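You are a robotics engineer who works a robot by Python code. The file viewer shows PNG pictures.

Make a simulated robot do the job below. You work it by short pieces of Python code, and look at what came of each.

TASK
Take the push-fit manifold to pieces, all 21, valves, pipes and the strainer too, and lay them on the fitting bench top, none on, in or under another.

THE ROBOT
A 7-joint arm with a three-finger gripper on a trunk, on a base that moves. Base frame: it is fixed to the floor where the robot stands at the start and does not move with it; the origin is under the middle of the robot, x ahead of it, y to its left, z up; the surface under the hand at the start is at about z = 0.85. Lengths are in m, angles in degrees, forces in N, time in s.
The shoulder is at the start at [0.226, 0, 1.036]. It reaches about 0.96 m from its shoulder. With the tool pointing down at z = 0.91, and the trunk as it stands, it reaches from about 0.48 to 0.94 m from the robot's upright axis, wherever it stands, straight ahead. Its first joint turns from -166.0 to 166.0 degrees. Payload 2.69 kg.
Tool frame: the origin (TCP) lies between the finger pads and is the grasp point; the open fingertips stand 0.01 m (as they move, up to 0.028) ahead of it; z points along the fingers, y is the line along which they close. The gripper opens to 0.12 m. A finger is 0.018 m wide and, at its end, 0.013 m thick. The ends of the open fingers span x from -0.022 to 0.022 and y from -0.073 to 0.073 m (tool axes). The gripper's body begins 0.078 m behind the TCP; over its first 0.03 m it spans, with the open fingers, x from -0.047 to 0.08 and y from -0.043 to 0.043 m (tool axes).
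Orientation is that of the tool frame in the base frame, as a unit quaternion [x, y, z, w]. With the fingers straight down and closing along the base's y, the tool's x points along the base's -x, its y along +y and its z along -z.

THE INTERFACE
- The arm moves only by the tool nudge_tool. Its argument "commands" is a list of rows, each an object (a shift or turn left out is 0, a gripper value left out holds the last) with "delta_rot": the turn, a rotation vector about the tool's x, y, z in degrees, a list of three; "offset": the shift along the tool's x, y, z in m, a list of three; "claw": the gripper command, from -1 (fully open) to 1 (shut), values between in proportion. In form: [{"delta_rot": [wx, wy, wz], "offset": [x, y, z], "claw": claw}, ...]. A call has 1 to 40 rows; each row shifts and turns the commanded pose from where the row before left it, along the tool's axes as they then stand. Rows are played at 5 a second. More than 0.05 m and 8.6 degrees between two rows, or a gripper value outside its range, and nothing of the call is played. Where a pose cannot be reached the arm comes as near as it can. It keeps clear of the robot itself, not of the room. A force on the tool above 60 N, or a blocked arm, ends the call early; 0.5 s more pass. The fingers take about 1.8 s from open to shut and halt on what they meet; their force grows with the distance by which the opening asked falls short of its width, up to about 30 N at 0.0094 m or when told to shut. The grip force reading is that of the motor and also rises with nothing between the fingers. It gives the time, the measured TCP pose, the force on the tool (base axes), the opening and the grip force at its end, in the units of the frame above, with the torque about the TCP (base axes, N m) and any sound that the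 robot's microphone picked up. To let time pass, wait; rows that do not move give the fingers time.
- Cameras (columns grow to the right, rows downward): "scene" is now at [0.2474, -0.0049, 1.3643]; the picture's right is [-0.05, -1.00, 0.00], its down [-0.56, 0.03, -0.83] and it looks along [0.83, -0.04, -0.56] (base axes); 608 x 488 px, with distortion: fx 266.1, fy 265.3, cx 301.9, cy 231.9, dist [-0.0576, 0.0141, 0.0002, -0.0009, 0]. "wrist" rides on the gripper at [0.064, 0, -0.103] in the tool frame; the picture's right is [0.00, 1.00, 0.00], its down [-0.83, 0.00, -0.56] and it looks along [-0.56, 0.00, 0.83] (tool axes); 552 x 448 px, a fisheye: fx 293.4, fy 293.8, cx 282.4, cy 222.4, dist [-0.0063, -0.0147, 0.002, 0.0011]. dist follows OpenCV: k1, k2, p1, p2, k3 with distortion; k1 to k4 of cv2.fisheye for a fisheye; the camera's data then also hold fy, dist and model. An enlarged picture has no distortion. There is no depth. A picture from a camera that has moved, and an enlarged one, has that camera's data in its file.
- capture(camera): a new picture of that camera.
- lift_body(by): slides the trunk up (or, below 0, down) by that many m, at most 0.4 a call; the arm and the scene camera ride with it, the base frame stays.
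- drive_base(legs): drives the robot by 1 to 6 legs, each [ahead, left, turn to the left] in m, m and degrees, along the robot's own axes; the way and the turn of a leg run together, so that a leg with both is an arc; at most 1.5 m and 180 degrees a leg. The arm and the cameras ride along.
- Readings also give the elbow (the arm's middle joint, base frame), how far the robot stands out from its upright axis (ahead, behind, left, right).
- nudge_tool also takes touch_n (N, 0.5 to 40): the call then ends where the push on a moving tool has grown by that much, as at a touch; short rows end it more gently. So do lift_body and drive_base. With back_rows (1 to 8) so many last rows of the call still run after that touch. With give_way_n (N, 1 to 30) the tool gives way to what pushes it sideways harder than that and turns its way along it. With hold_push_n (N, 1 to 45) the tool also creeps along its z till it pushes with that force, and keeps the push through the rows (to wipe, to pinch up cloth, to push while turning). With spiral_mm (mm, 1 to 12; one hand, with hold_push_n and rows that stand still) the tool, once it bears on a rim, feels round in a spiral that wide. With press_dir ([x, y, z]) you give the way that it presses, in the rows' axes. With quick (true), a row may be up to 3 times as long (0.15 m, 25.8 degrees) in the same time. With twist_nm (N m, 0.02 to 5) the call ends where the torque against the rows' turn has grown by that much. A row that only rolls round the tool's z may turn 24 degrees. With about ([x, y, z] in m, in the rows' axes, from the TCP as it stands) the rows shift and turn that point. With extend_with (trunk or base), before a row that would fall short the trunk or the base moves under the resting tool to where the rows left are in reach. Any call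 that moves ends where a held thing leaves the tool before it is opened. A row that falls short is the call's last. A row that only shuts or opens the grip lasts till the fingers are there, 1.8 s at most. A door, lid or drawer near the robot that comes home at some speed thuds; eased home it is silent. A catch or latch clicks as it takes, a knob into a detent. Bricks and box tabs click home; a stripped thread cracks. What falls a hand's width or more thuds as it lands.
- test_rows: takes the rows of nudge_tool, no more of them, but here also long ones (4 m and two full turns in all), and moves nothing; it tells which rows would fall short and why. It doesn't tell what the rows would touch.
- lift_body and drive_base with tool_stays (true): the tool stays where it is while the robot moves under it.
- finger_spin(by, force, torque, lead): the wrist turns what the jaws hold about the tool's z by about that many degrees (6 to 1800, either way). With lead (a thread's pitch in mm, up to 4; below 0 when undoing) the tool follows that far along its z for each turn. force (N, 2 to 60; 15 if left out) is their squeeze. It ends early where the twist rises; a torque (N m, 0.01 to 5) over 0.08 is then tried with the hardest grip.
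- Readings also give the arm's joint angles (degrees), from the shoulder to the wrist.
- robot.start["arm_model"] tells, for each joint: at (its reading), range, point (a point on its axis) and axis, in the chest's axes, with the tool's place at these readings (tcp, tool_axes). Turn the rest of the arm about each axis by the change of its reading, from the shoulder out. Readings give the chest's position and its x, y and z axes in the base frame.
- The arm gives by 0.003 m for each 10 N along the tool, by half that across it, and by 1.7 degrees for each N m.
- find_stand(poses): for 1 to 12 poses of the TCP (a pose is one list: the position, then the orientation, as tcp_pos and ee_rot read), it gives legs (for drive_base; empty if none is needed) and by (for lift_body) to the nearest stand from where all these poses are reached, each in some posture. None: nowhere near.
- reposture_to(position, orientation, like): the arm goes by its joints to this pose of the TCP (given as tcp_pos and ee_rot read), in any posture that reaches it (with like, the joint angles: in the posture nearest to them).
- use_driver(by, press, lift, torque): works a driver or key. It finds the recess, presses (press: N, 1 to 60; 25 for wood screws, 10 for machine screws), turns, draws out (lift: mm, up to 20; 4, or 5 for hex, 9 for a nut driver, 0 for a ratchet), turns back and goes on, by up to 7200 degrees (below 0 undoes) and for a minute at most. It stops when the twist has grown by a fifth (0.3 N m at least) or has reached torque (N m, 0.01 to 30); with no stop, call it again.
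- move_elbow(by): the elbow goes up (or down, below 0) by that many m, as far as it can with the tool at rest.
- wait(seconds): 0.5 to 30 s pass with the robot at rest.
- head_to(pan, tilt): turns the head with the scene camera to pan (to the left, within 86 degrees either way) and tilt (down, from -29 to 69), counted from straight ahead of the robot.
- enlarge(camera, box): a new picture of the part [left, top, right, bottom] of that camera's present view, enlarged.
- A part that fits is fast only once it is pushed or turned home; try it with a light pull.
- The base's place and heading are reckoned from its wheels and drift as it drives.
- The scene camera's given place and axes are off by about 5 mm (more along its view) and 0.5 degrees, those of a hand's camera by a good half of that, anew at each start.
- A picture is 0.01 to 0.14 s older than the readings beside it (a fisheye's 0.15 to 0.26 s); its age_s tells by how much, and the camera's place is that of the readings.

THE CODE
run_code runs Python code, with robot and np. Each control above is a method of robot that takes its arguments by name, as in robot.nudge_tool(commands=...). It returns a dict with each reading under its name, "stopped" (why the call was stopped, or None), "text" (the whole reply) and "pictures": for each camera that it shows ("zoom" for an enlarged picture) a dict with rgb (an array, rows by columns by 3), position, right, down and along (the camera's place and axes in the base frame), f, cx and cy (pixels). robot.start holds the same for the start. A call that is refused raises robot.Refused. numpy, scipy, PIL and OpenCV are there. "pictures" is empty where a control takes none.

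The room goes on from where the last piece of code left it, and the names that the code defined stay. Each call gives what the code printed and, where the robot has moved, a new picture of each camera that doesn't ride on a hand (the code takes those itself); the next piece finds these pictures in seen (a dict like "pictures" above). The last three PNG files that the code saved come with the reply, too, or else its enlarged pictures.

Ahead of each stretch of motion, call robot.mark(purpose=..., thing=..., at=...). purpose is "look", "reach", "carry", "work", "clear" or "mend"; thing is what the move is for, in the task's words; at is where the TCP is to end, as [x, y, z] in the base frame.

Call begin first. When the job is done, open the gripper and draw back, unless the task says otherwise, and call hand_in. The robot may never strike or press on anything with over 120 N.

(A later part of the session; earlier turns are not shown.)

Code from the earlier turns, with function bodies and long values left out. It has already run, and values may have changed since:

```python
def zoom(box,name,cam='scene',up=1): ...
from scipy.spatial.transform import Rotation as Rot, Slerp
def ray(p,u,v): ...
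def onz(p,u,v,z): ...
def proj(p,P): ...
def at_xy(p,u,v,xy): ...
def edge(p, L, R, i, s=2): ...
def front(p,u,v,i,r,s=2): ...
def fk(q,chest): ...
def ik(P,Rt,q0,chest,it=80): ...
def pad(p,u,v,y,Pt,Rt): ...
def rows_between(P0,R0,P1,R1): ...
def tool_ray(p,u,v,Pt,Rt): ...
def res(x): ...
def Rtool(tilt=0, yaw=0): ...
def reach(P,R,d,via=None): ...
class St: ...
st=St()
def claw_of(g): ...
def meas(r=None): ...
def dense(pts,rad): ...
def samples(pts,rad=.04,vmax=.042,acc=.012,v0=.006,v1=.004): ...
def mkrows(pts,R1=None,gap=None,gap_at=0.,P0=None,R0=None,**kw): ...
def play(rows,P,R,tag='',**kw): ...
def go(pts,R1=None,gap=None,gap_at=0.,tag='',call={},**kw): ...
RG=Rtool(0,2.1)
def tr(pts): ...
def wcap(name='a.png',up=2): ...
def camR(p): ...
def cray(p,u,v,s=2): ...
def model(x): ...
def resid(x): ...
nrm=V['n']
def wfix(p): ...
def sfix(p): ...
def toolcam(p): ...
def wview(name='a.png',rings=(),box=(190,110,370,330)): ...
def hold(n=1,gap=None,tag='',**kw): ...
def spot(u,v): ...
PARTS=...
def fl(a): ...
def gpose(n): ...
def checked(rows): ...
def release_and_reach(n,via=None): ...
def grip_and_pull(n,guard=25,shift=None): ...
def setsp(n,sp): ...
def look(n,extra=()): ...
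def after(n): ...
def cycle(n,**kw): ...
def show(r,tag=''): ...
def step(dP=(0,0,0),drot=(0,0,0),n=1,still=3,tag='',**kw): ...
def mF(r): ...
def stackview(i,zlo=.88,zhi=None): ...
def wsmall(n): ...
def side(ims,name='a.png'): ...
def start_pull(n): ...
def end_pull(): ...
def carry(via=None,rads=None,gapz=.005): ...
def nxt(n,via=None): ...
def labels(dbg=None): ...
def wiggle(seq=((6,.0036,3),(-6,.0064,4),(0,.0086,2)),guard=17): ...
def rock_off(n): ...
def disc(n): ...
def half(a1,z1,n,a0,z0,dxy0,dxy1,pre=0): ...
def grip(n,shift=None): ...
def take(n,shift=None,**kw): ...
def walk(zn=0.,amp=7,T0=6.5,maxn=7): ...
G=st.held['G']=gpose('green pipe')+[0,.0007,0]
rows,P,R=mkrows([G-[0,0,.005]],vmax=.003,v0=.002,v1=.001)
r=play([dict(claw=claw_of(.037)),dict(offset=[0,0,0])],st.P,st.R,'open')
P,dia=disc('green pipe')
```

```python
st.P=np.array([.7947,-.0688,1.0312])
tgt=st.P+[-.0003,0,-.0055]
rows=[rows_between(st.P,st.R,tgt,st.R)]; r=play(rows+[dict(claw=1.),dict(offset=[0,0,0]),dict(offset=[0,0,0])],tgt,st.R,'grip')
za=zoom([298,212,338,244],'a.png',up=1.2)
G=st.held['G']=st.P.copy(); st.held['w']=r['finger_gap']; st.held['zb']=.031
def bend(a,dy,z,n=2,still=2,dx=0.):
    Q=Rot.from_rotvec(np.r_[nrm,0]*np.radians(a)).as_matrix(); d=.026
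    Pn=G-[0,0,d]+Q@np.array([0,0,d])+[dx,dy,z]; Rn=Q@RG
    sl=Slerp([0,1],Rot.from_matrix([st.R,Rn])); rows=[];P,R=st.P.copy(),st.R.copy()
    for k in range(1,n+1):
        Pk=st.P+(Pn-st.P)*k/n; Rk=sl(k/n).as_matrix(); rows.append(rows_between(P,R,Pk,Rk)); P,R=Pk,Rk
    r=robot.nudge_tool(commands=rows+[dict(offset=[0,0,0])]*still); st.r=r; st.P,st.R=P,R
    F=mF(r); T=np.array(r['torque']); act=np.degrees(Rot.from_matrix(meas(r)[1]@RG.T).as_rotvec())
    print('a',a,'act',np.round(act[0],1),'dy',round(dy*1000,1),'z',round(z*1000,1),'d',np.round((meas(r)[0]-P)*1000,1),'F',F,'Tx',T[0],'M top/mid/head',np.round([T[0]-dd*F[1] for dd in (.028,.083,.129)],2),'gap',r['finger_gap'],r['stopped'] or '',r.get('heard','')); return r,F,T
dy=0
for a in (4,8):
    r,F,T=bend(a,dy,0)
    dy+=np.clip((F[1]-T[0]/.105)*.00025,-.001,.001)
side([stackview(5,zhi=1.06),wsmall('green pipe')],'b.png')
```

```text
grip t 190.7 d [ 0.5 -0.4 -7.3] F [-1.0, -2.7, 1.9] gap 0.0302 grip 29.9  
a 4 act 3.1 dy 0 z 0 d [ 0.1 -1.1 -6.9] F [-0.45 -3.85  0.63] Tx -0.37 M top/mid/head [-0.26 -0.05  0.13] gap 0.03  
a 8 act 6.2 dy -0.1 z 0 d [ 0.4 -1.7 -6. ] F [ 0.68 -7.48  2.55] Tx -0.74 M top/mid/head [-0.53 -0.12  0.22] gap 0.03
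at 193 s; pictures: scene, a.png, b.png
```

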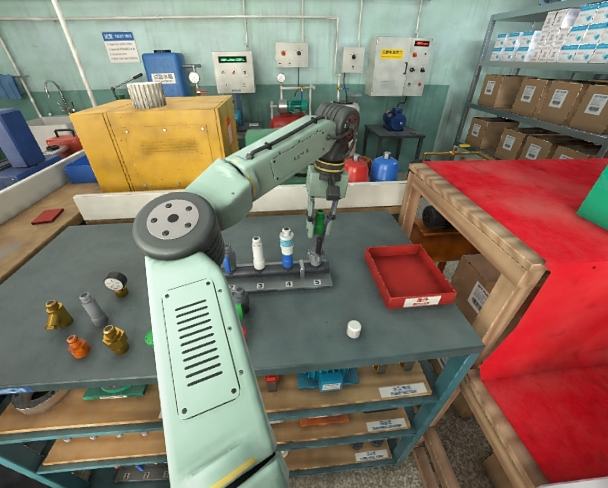

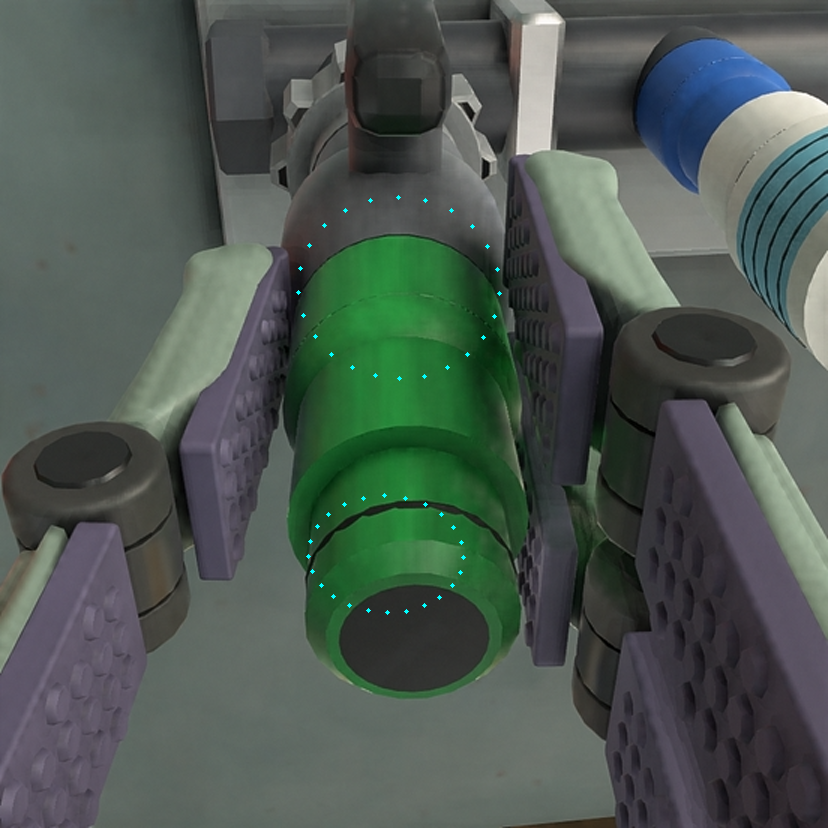

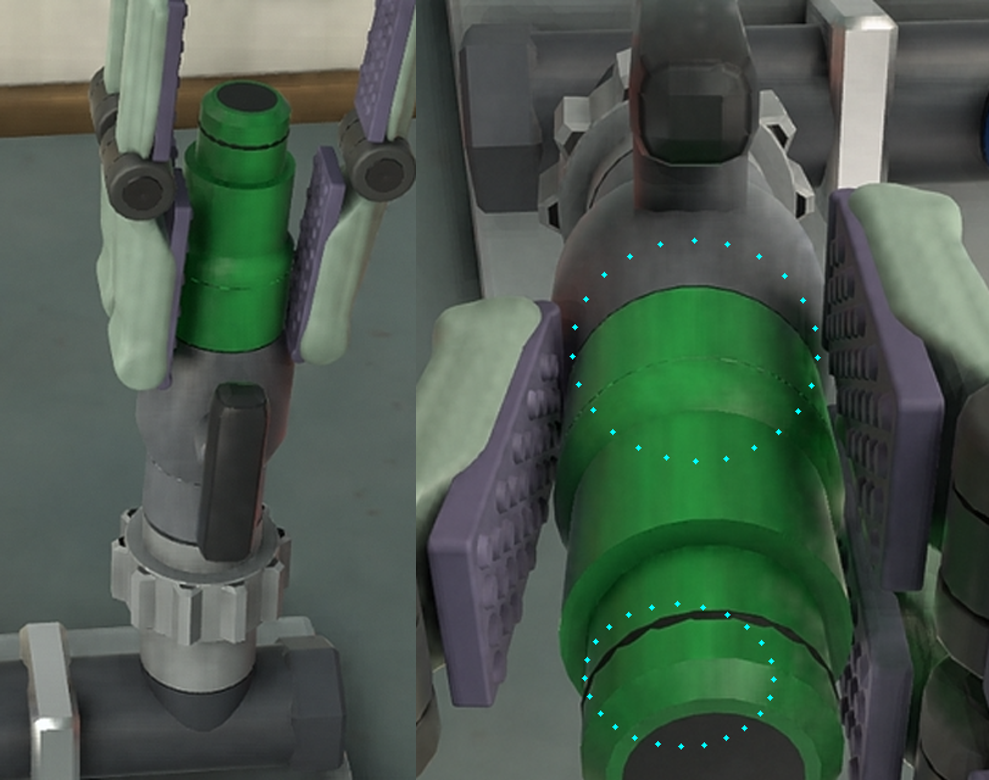

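```python
corr=np.array([.0011,.0007,-.0079]); st.P=st.P+corr; G=G+corr; print(G)
r,F,T=bend(-1.5,.0004,-.003,n=3,still=0)
r,F,T=bend(0,-.0003,0,n=1,still=0)
tgt=G+[0,-.0003,.0062]
r=play([dict(claw=claw_of(.037)),rows_between(st.P,st.R,tgt,st.R),dict(offset=[0,0,0])],tgt,st.R,'up')
za=zoom([298,212,338,244],'b.png',up=1.5)
P,dia=disc('green pipe'); wview(rings=[(.0295,.0145),(.0295-.057,.0075)],box=(170,110,390,330));
```

```text
[ 0.7955 -0.0681  1.0178]
a -1.5 act -1.0 dy 0.4 z -3.0 d [-0.2  0.8  4.3] F [-0.9 -0.5  9. ] Tx 0.21 M top/mid/head [0.22 0.25 0.27] gap 0.03  
a 0 act -0.2 dy -0.3 z 0 d [-0.9  1.1  0.9] F [-2.7  0.6  4. ] Tx -0.03 M top/mid/head [-0.05 -0.08 -0.11] gap 0.03  
up t 195.4 d [-1.5  1.4  1.3] F [0.1, 0.4, 0.5] gap 0.0367 grip 0.0  
disc [ 1.7 -1.8] dia 17.2 46
at 195 s; pictures: scene, b.png, a.png
```

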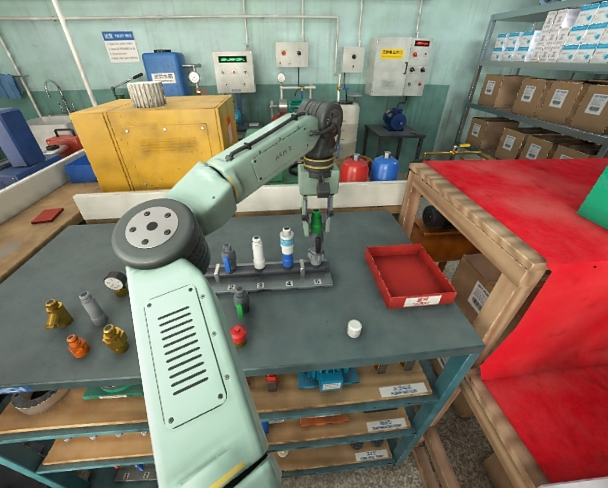

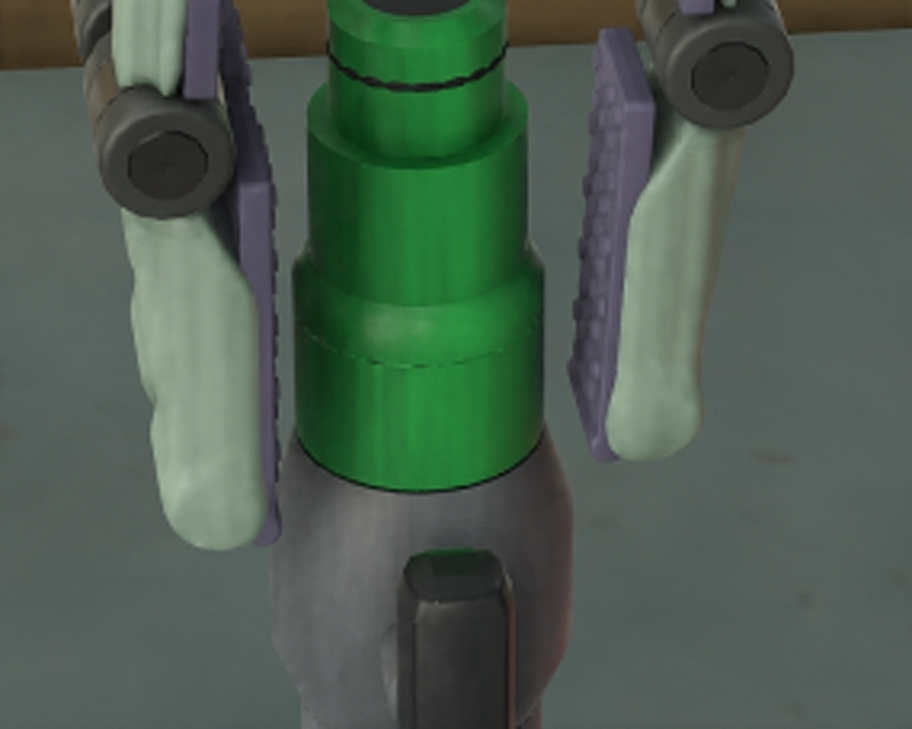

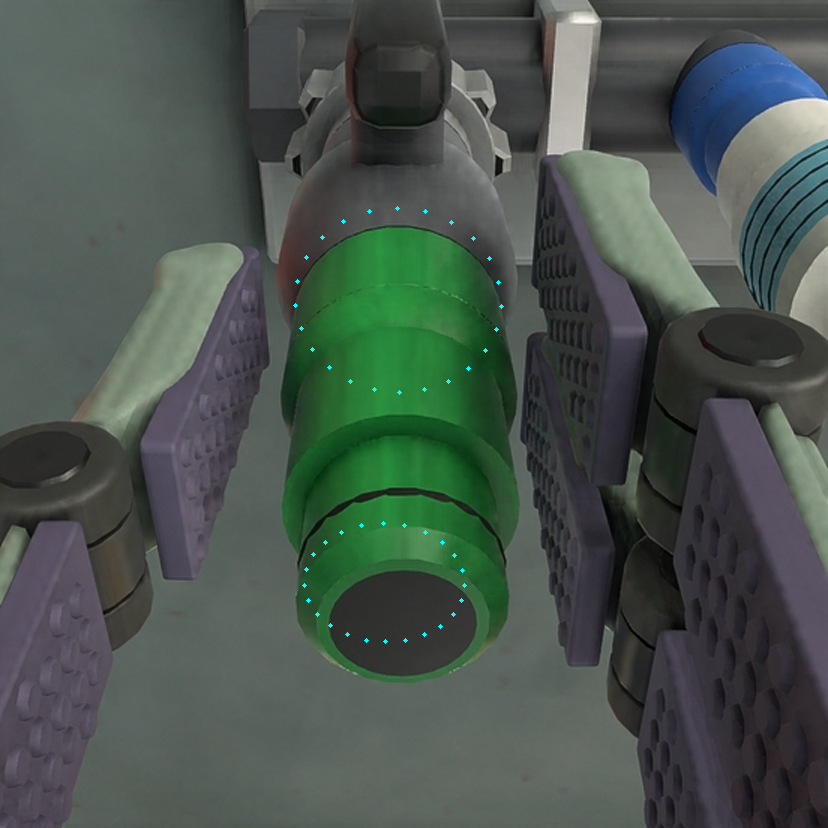

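```python
tgt=st.P+[.0008,.0003,.0012]
r=play([rows_between(st.P,st.R,tgt,st.R),dict(claw=1.),dict(offset=[0,0,0])],tgt,st.R,'grip')
G=st.held['G']=st.P.copy(); st.held['w']=r['finger_gap']
a0=stackview(5,zhi=1.06)
r,F,T=bend(0,-.0008,-.009,n=4)
side([a0,stackview(5,zhi=1.06),wsmall('green pipe')],'b.png')
```

```text
grip t 196.5 d [-0.9  0.4 -0.6] F [0.3, -1.2, -0.5] gap 0.029 grip 29.7  
a 0 act -0.1 dy -0.8 z -9.0 d [-0.6  0.3  9.1] F [ 1.19  0.46 15.6 ] Tx 0.1 M top/mid/head [0.09 0.06 0.04] gap 0.0286
at 198 s; pictures: scene, a.png, b.png
```

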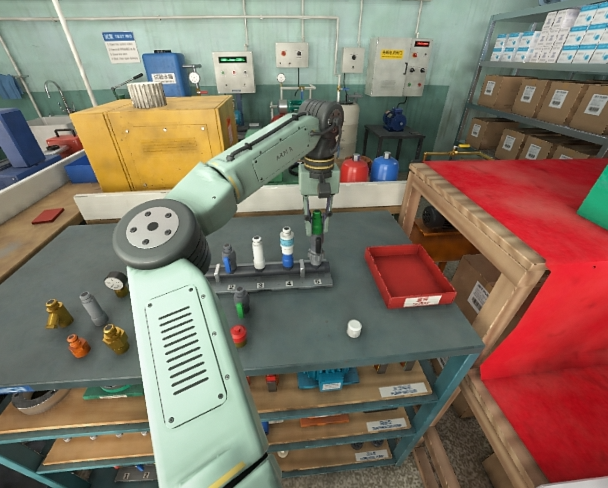

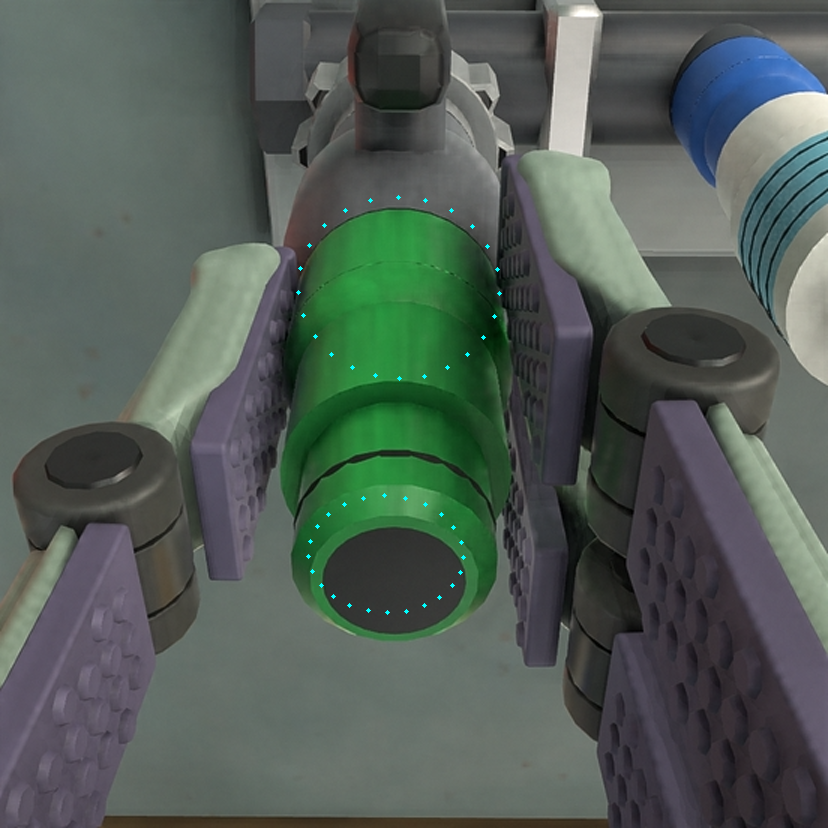

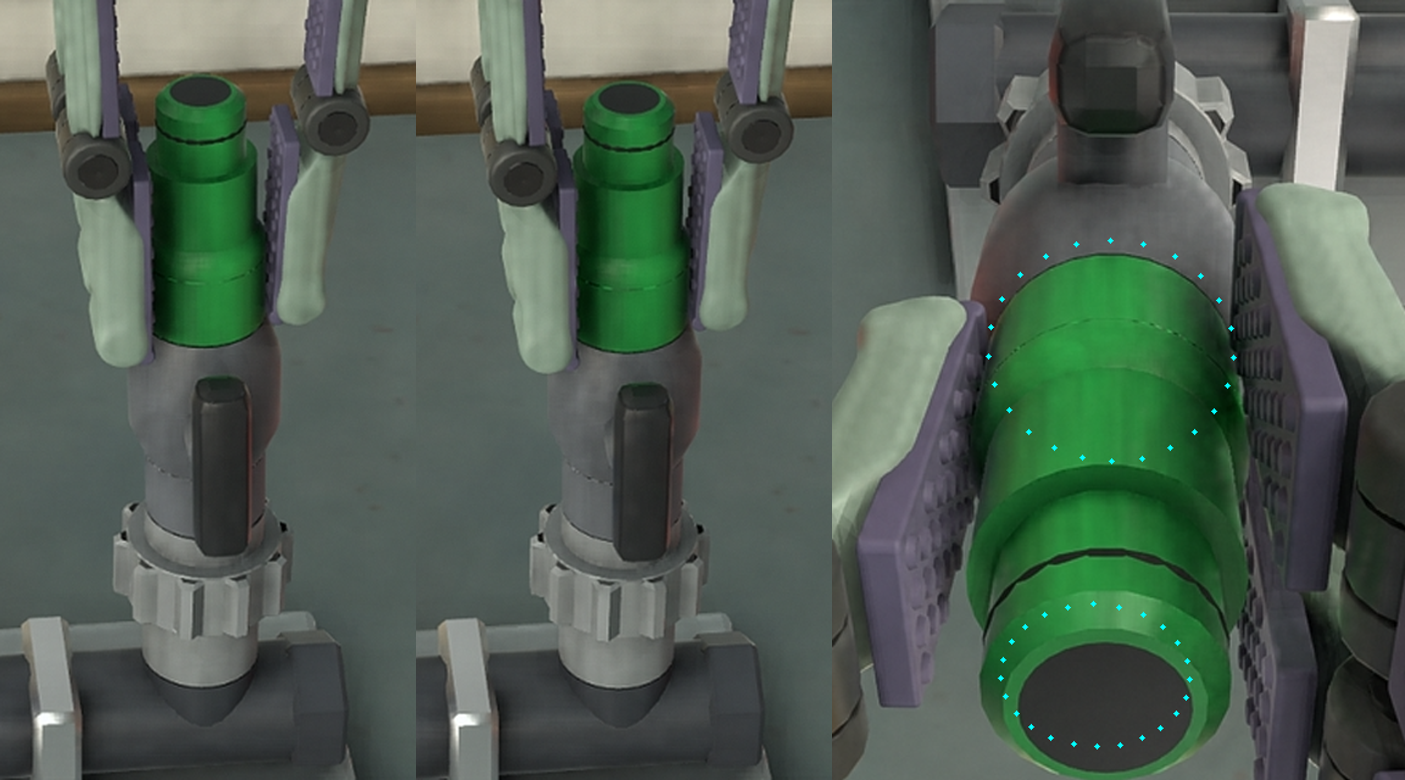

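```python
dy=-.0008
for a in (5,9,13):
    dy+=.0009
    r,F,T=bend(a,dy,-.0035)
    dy+=np.clip((F[1]-T[0]/.095)*.00025,-.001,.001)
    if r['stopped'] or abs(T[0])>1.2: break
side([stackview(5,zhi=1.06),wsmall('green pipe')],'b.png')
za=zoom([298,212,338,244],'a.png',up=1.5)
```

```text
a 5 act 3.8 dy 0.1 z -3.5 d [ 0.  -2.1  3.7] F [ 0.91 -3.36  6.29] Tx -0.5 M top/mid/head [-0.41 -0.22 -0.07] gap 0.0286  
a 9 act 6.8 dy 1.5 z -3.5 d [-0.8 -5.2  4.1] F [ 0.57 -8.41  4.39] Tx -0.94 M top/mid/head [-0.7  -0.24  0.14] gap 0.0288  
a 13 act 10.5 dy 2.7 z -3.5 d [-0.5 -6.7  3. ] F [  1.07 -11.11   3.53] Tx -1.14 M top/mid/head [-0.83 -0.22  0.29] gap 0.0298
at 201 s; pictures: scene, b.png, a.png
```

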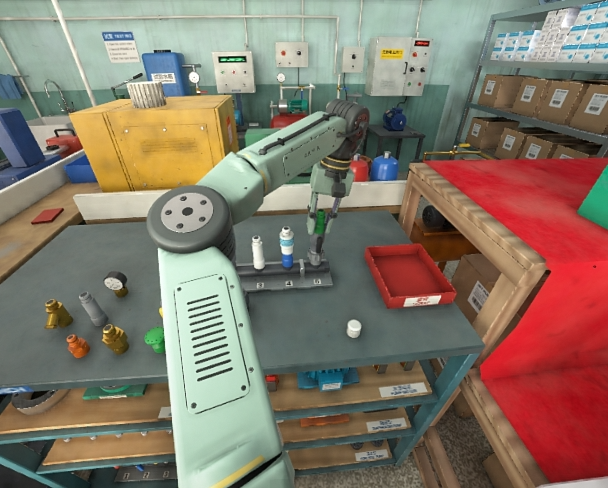

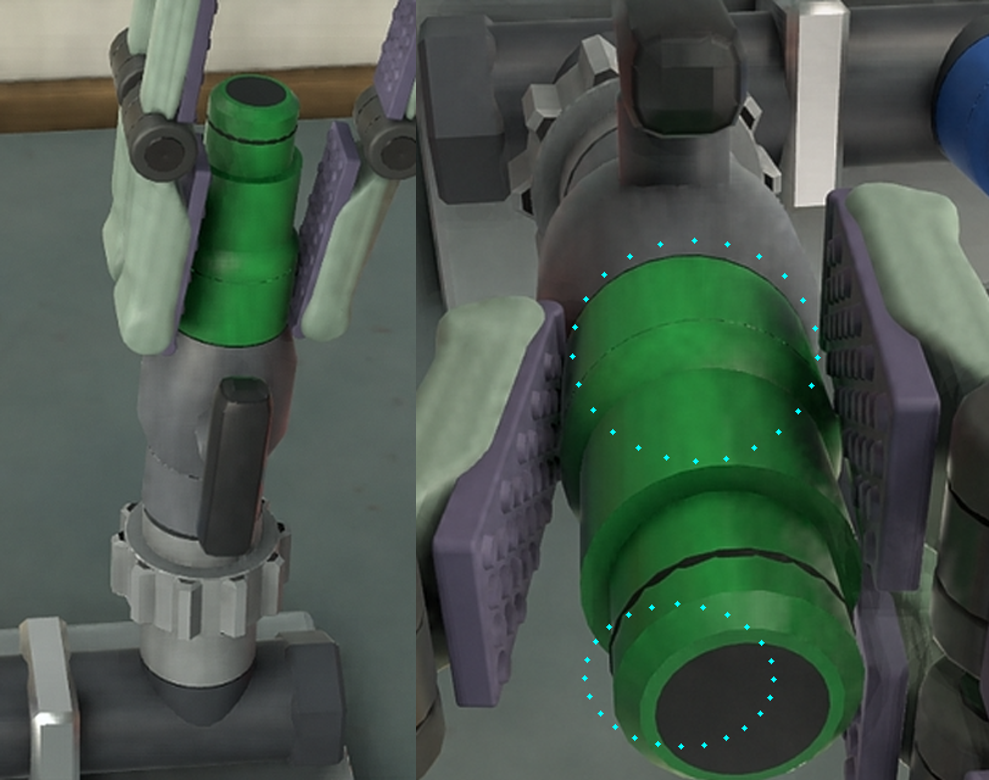

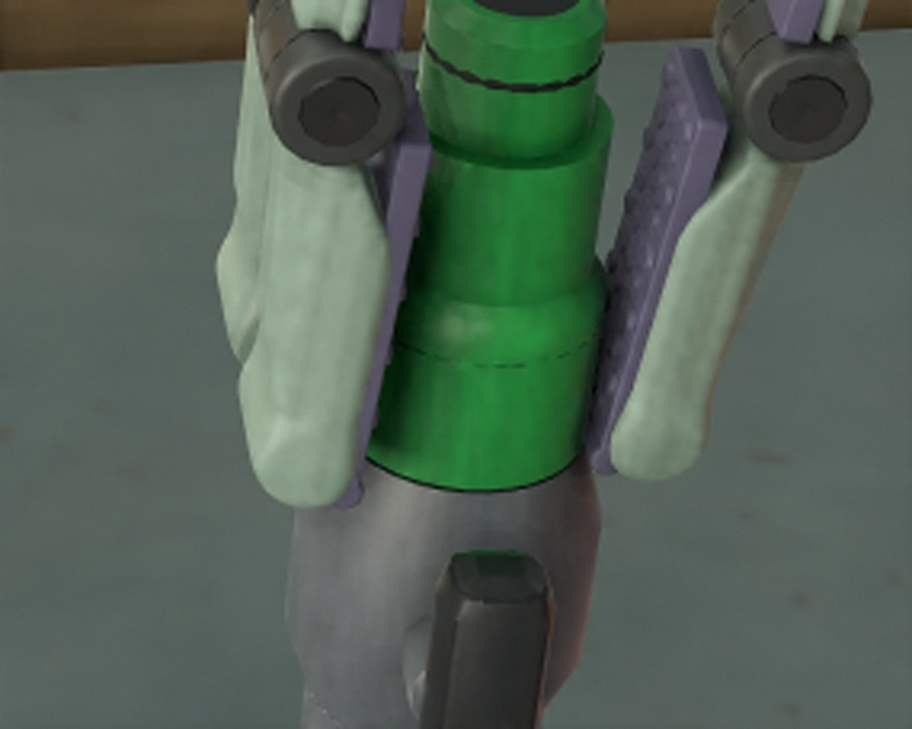

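```python
r,F,T=bend(0,-.0008,-.006,n=5)
side([stackview(5,zhi=1.06),wsmall('green pipe')],'b.png')
za=zoom([298,212,338,244],'a.png',up=1.5)
```

```text
a 0 act 0.3 dy -0.8 z -6.0 d [-1.1  0.6  4.8] F [ 0.04 -0.81  6.08] Tx 0.17 M top/mid/head [0.19 0.24 0.27] gap 0.0285
at 202 s; pictures: scene, b.png, a.png
```

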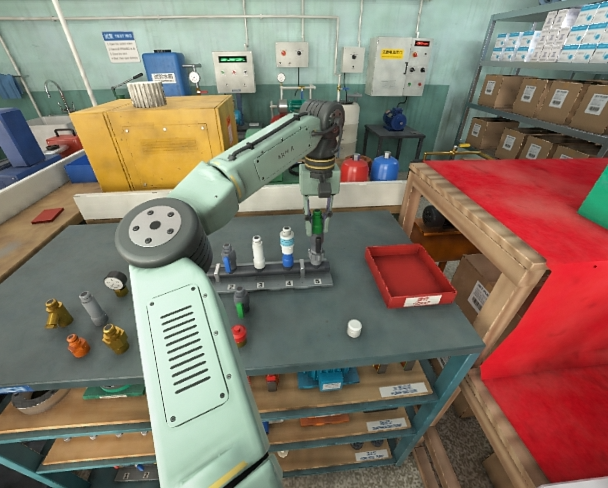

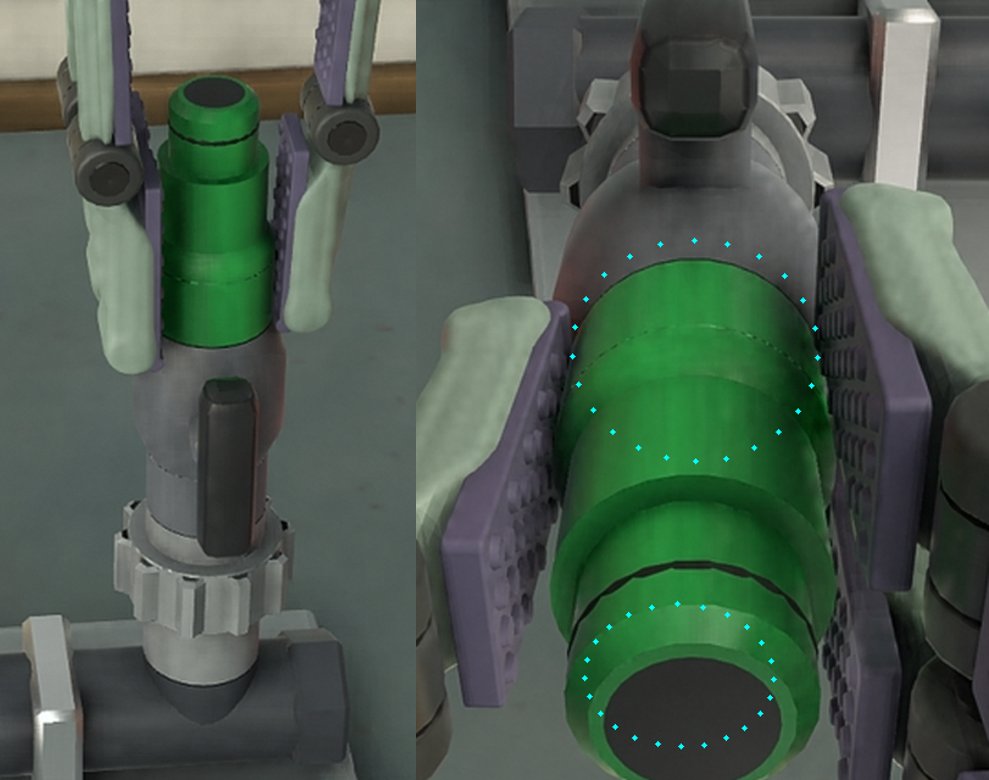

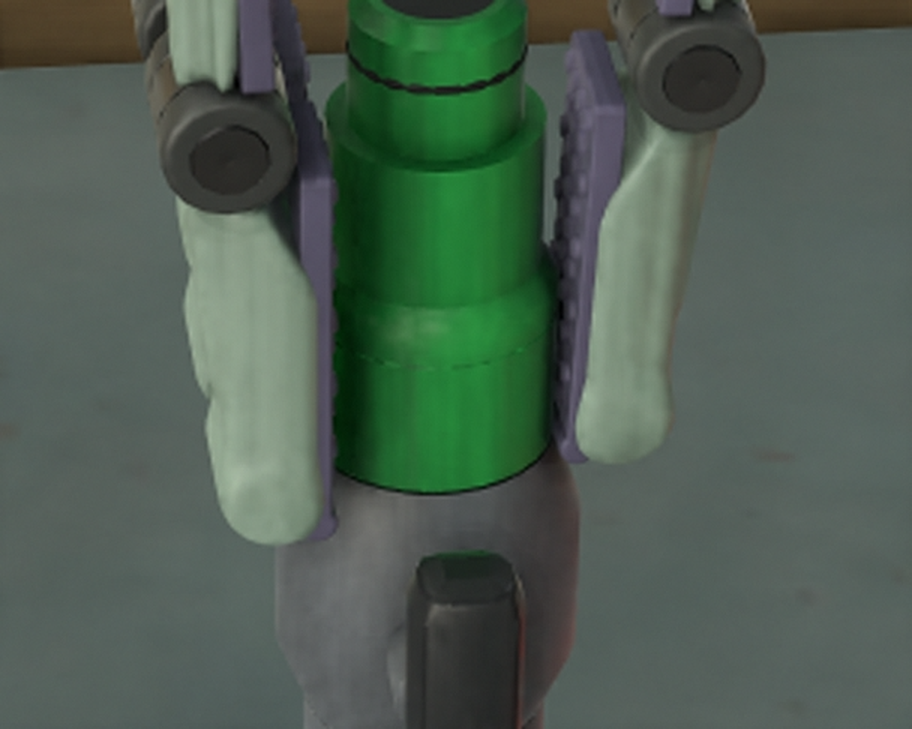

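```python
tgt=G+[-.0003,-.0005,-.001]; play([rows_between(st.P,st.R,tgt,RG)],tgt,RG,'ease')
tgt=G+[-.0003,-.0005,.0045]
r=play([dict(claw=claw_of(.035)),rows_between(st.P,st.R,tgt,st.R),dict(claw=1.),dict(offset=[0,0,0])],tgt,st.R,'regrip')
G=st.held['G']=st.P.copy(); st.held['w']=r['finger_gap']; st.held['zb']=.0335
a0=stackview(5,zhi=1.06)
robot.mark(purpose='work',thing='green pipe',at=fl(G+[0,0,.027]))
prev=0
for z in (.004,.006,.008,.010):
    r,F,T=bend(0,0,z,n=2 if z==.004 else 1)
    if r.get('heard') or r['stopped'] or -F[2]<prev+1: break
    prev=-F[2]
side([a0,stackview(5,zhi=1.06),wsmall('green pipe')],'b.png')
```

```text
ease t 203.0 d [-0.5  0.5 -0.1] F [-0.1, -1.4, 0.3] gap 0.0285 grip 30.0  
regrip t 204.6 d [-0.7  0.4  3.8] F [-1.5, -1.7, 0.1] gap 0.0285 grip 29.6  
a 0 act -0.4 dy 0 z 4.0 d [-0.5  0.3 -1.1] F [-1.43 -1.79 -9.08] Tx -0.15 M top/mid/head [-0.1  -0.    0.08] gap 0.0285  
a 0 act 0.0 dy 0 z 6.0 d [0.3 0.8 1.7] F [ 0.53 -0.77  0.32] Tx -0.06 M top/mid/head [-0.04  0.    0.04] gap 0.0285  pop
at 207 s; pictures: scene, a.png, b.png
```

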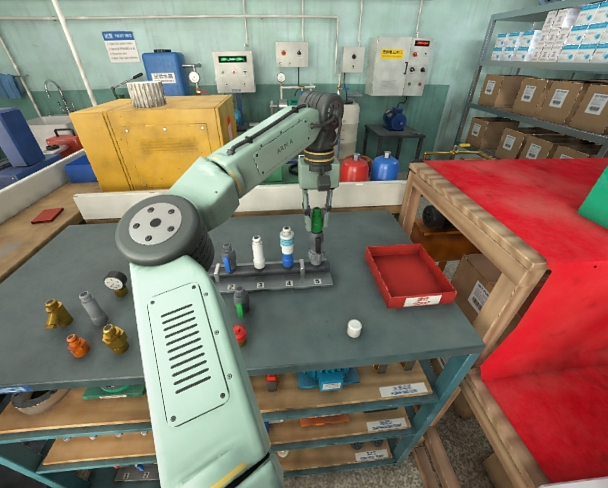

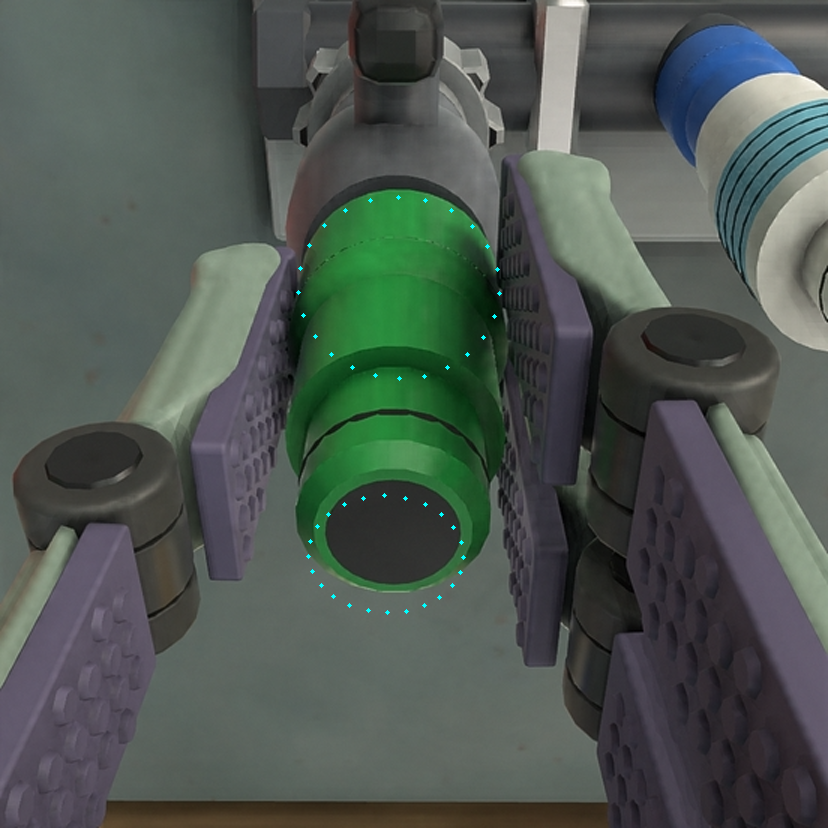

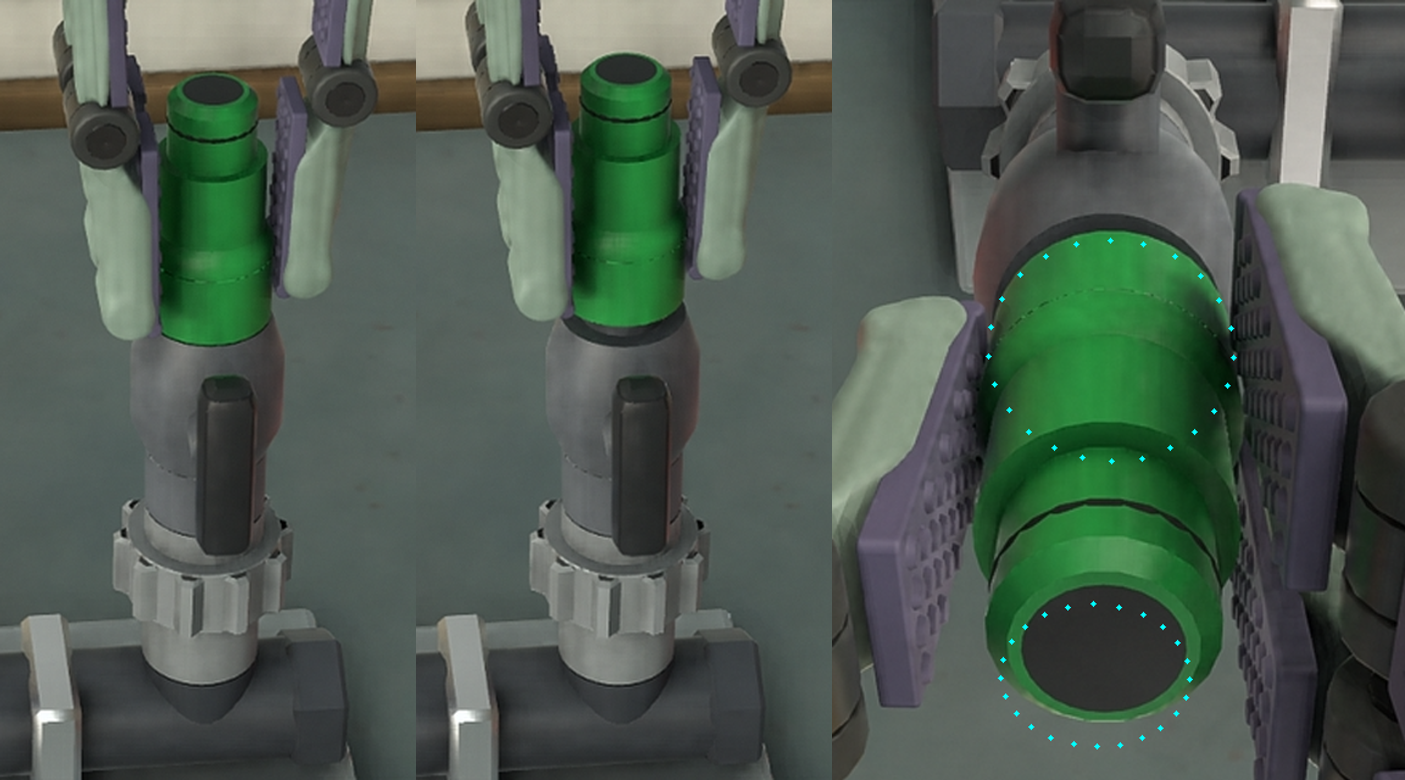

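```python
st.held['zb']=.0358
def start_pull(n):
    i=PARTS[n][0]; a=stackview(i); zh=st.P[2]+.02
    robot.mark(purpose='work',thing=n,at=fl(st.P+[0,0,.027]))
    P0=st.P.copy(); r=play([dict(offset=[0,0,-d]) for d in [.002,.002,.002,.0015,.0015]],st.P+[0,0,.009],st.R,'pull1',touch_n=28)
    if r['stopped']: st.P[:2]=P0[:2]
    side([a,stackview(i,zhi=zh),wsmall(n)])
carry(); nxt('black valve')
```

```text
carry t 210.0 d [-1.7 -0.   0.7] F [-0.1, 0.3, -0.5] gap 0.0285 grip 30.1  
down t 211.3 d [-0.4  0.5 15.9] F [-0.3, 0.1, 1.4] gap 0.0285 grip 30.1 stopped in row 4: the force on the tool changed by as much as was aske 
touch z vs expected (mm) 2.9
open t 212.2 d [-0.9 -0.6 -0.8] F [0.0, -0.3, 0.0] gap 0.0482 grip 0.1  
reach black valve t 215.0 d [-0.2  0.  -2. ] F [0.5, 1.0, 0.2] gap 0.0579 grip 0.0  
disc [-0.9  0.9] dia 13.6 48
grip t 216.2 d [-0.3 -0.1 -1.9] F [0.2, -0.5, 0.4] gap 0.035 grip 29.9  
pull1 t 217.6 d [-0.1  0.9 -0.8] F [0.3, 0.2, -0.8] gap 0.035 grip 29.9  pop
at 218 s; pictures: scene, a.png
```

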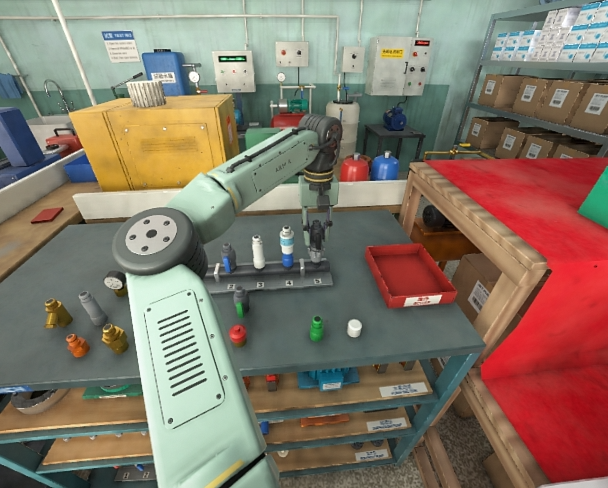

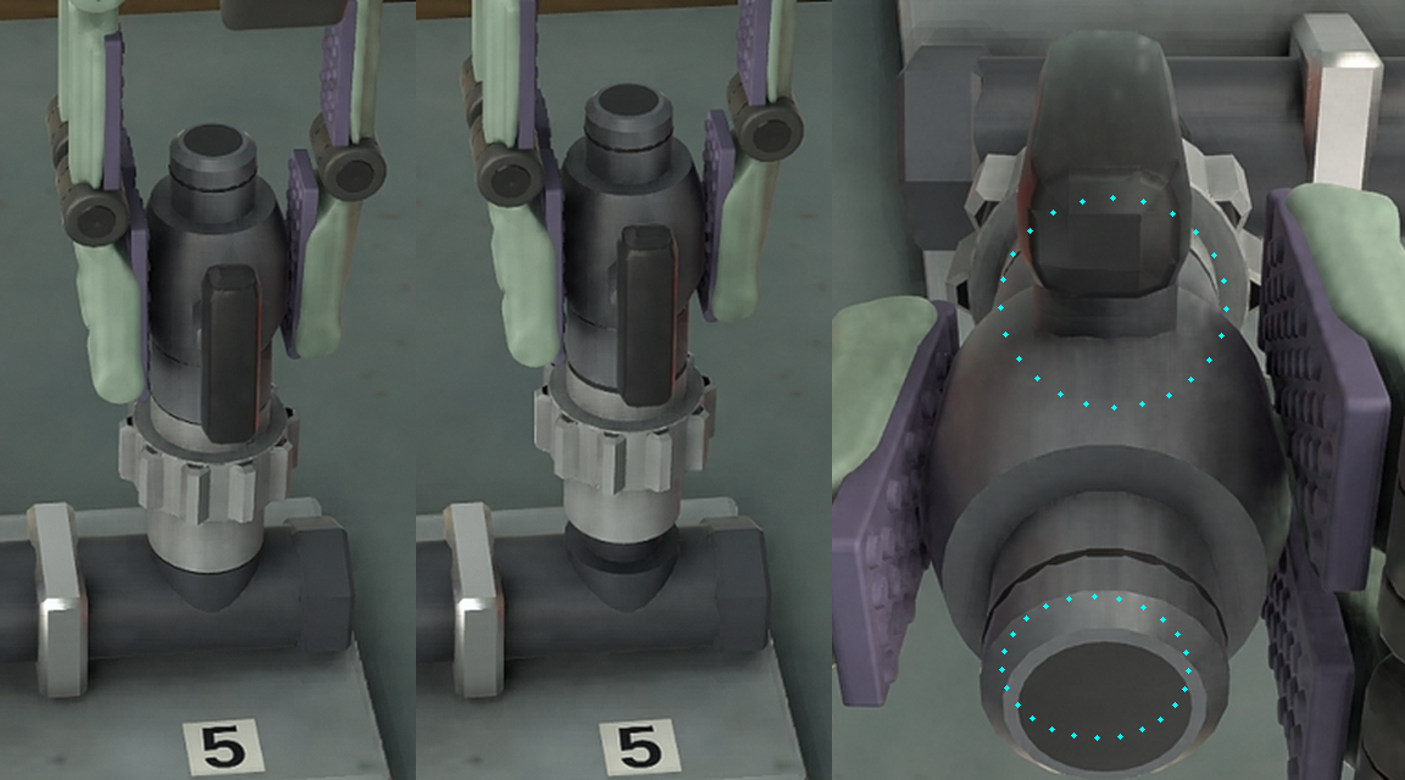

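```python
def reseat(what,over=.004):
    G=st.held['G']; robot.mark(purpose='mend',thing=what,at=fl(G))
    rows,P,R=mkrows([G-[0,0,over]],vmax=.003,v0=.002,v1=.001)
    r=play(rows,P,R,'seat',touch_n=24)
    if r['stopped']: st.P[:2]=G[:2]; raise RuntimeError('seat stopped')
    if 'snap' not in str(r.get('heard')): raise RuntimeError('no snap')
    return r
def walk(zn=0.,amp=7,T0=6.,maxn=7):
    H=st.held; G=H['G']; robot.mark(purpose='work',thing=H['name'],at=fl(G+[0,0,.013]))
    a=0; z=zn+T0*.0003; dxy=np.zeros(2); dn=dxy.copy(); sg=1; z1=z+.0012
    for k in range(maxn):
        r,F,T=half(sg*amp,z1,3 if k==0 else 4,a,z,dxy,dn,pre=int(k==0)); a=sg*amp; z=z1; dxy=dn.copy(); sg=-sg
        if r['stopped']: raise RuntimeError(r['stopped'])
        if r.get('heard') or z>.0135: break
        ex=np.array([F[0]+T[1]/.09,F[1]-T[0]/.09]); dn=dxy+np.clip(ex*.00015,-.0006,.0006)
        z1=z+max(.0005,min(.0035,(T0+F[2])*.0003+.0022))
    half(0,max(z+.002,.013) if r.get('heard') else z+.001,2,a,z,dxy,np.zeros(2))
    return r
reseat('black valve with the union'); a=stackview(5,zhi=1.01)
walk(zn=.001); side([a,stackview(5,zhi=1.01),wsmall('black valve')])
```

```text
seat t 218.8 d [-0.8  0.1  1.9] F [2.4, 2.3, 8.0] gap 0.035 grip 29.7  snap
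half a 7 z 4.0 dxy [0. 0.] F [-0.7  3.3 -9.6] T [-0.05  0.05 -0.04]  
half a -7 z 5.1 dxy [-0.   0.6] F [-2.1  1.4 -7.4] T [ 0.23  0.1  -0.02]  
half a 7 z 6.9 dxy [-0.2  0.4] F [ 2.3  2.4 -5.1] T [ 0.06 -0.05 -0.02]  
half a -7 z 9.4 dxy [0.1 0.7] F [-0.5  1.2 -1.2] T [-0.03 -0.04  0.01]  pop
half a 0 z 13.0 dxy [0. 0.] F [-0.7  0.8  0.3] T [-0.01 -0.01  0.01]
at 224 s; pictures: scene, a.png
```

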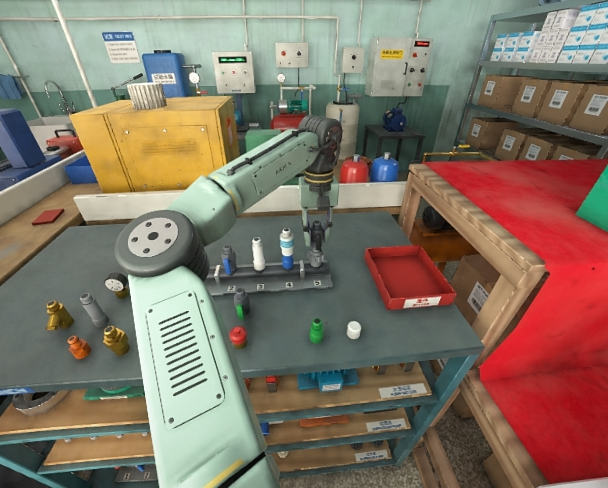

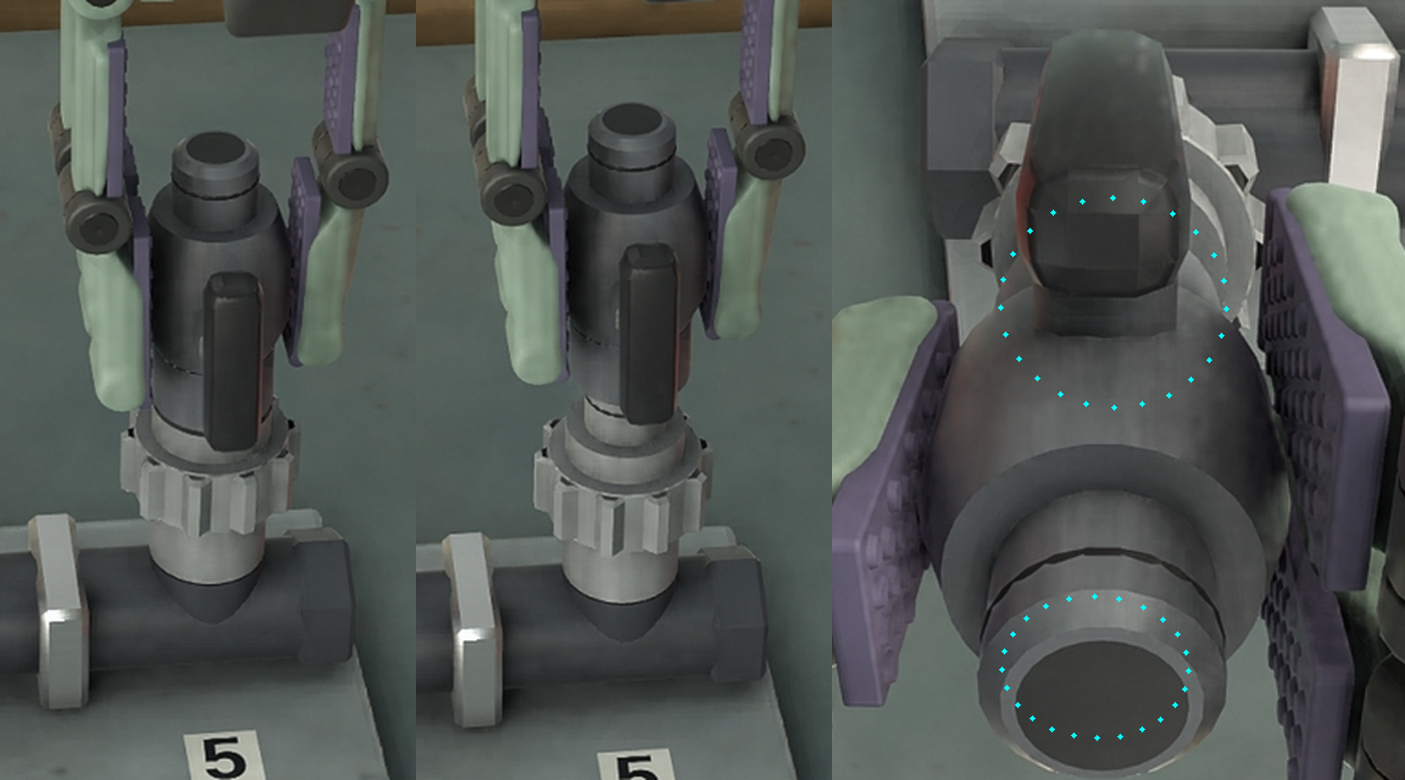

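```python
carry(); nxt('union')
```

```text
carry t 226.8 d [0.3 0.1 0.1] F [0.0, -0.4, -0.6] gap 0.035 grip 29.6  
down t 228.4 d [0.3 0.1 9.9] F [-0.3, -0.7, 0.4] gap 0.035 grip 30.1 stopped in row 6: the force on the tool changed by as much as was aske 
touch z vs expected (mm) -3.1
open t 229.0 d [0.3 0.1 0.4] F [1.1, 0.3, -0.1] gap 0.0543 grip 0.2  
reach union t 231.6 d [-1.5 -0.3  1.2] F [-0.4, -0.5, -0.5] gap 0.0646 grip 0.1  
disc [-0.5 -0.7] dia 13.3 48
grip t 232.7 d [-1.5 -0.8  1.3] F [-0.6, -2.2, -0.1] gap 0.0432 grip 29.9  
pull1 t 234.0 d [-1.3 -0.5  0.3] F [-0.5, -1.3, -1.1] gap 0.0432 grip 29.6  pop
at 234 s; pictures: scene, a.png
```

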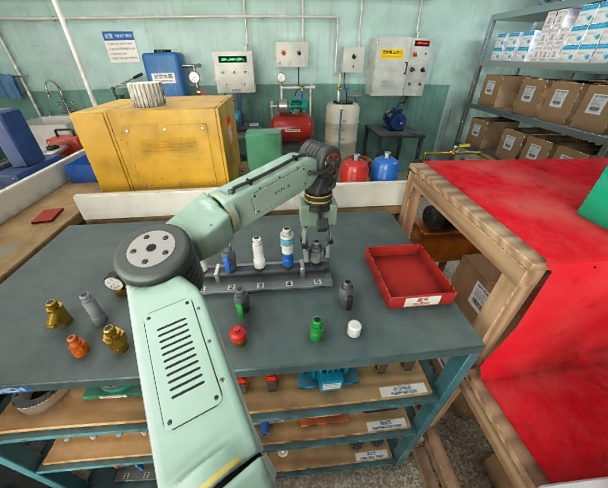

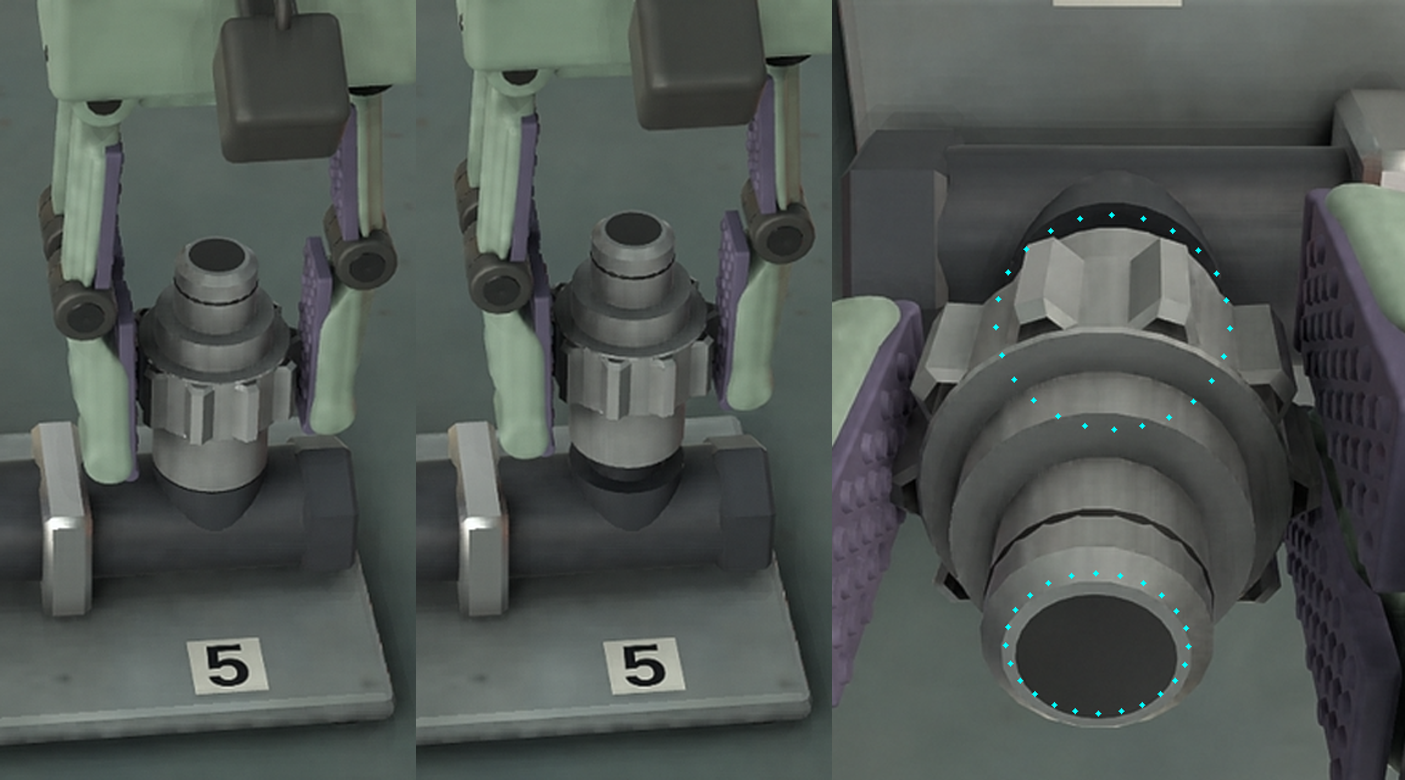

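```python
carry(); nxt('filter')
```

```text
carry t 236.5 d [-1.7 -0.6  1.7] F [-0.6, 1.1, -0.3] gap 0.0432 grip 30.1  
down t 237.9 d [-1.  -1.6 14.5] F [-0.5, 0.6, -0.4] gap 0.0432 grip 29.7 stopped in row 4: the force on the tool changed by as much as was aske 
touch z vs expected (mm) 1.5
open t 238.7 d [-1.  -1.6  0.3] F [0.7, 0.7, 0.3] gap 0.0633 grip 0.0  
reach filter t 241.4 d [-0.7  0.2  0.4] F [-0.6, 0.1, 0.4] gap 0.0565 grip 0.0  
disc [-0.3 -0.2] dia 13.4 48
grip t 242.5 d [-0.8  0.2  0.3] F [-0.8, -0.4, 0.4] gap 0.0333 grip 30.1  
pull1 t 244.0 d [ 0.1 -0.4 -1. ] F [-1.6, 0.1, -1.9] gap 0.0333 grip 29.9  pop
at 244 s; pictures: scene, a.png
```

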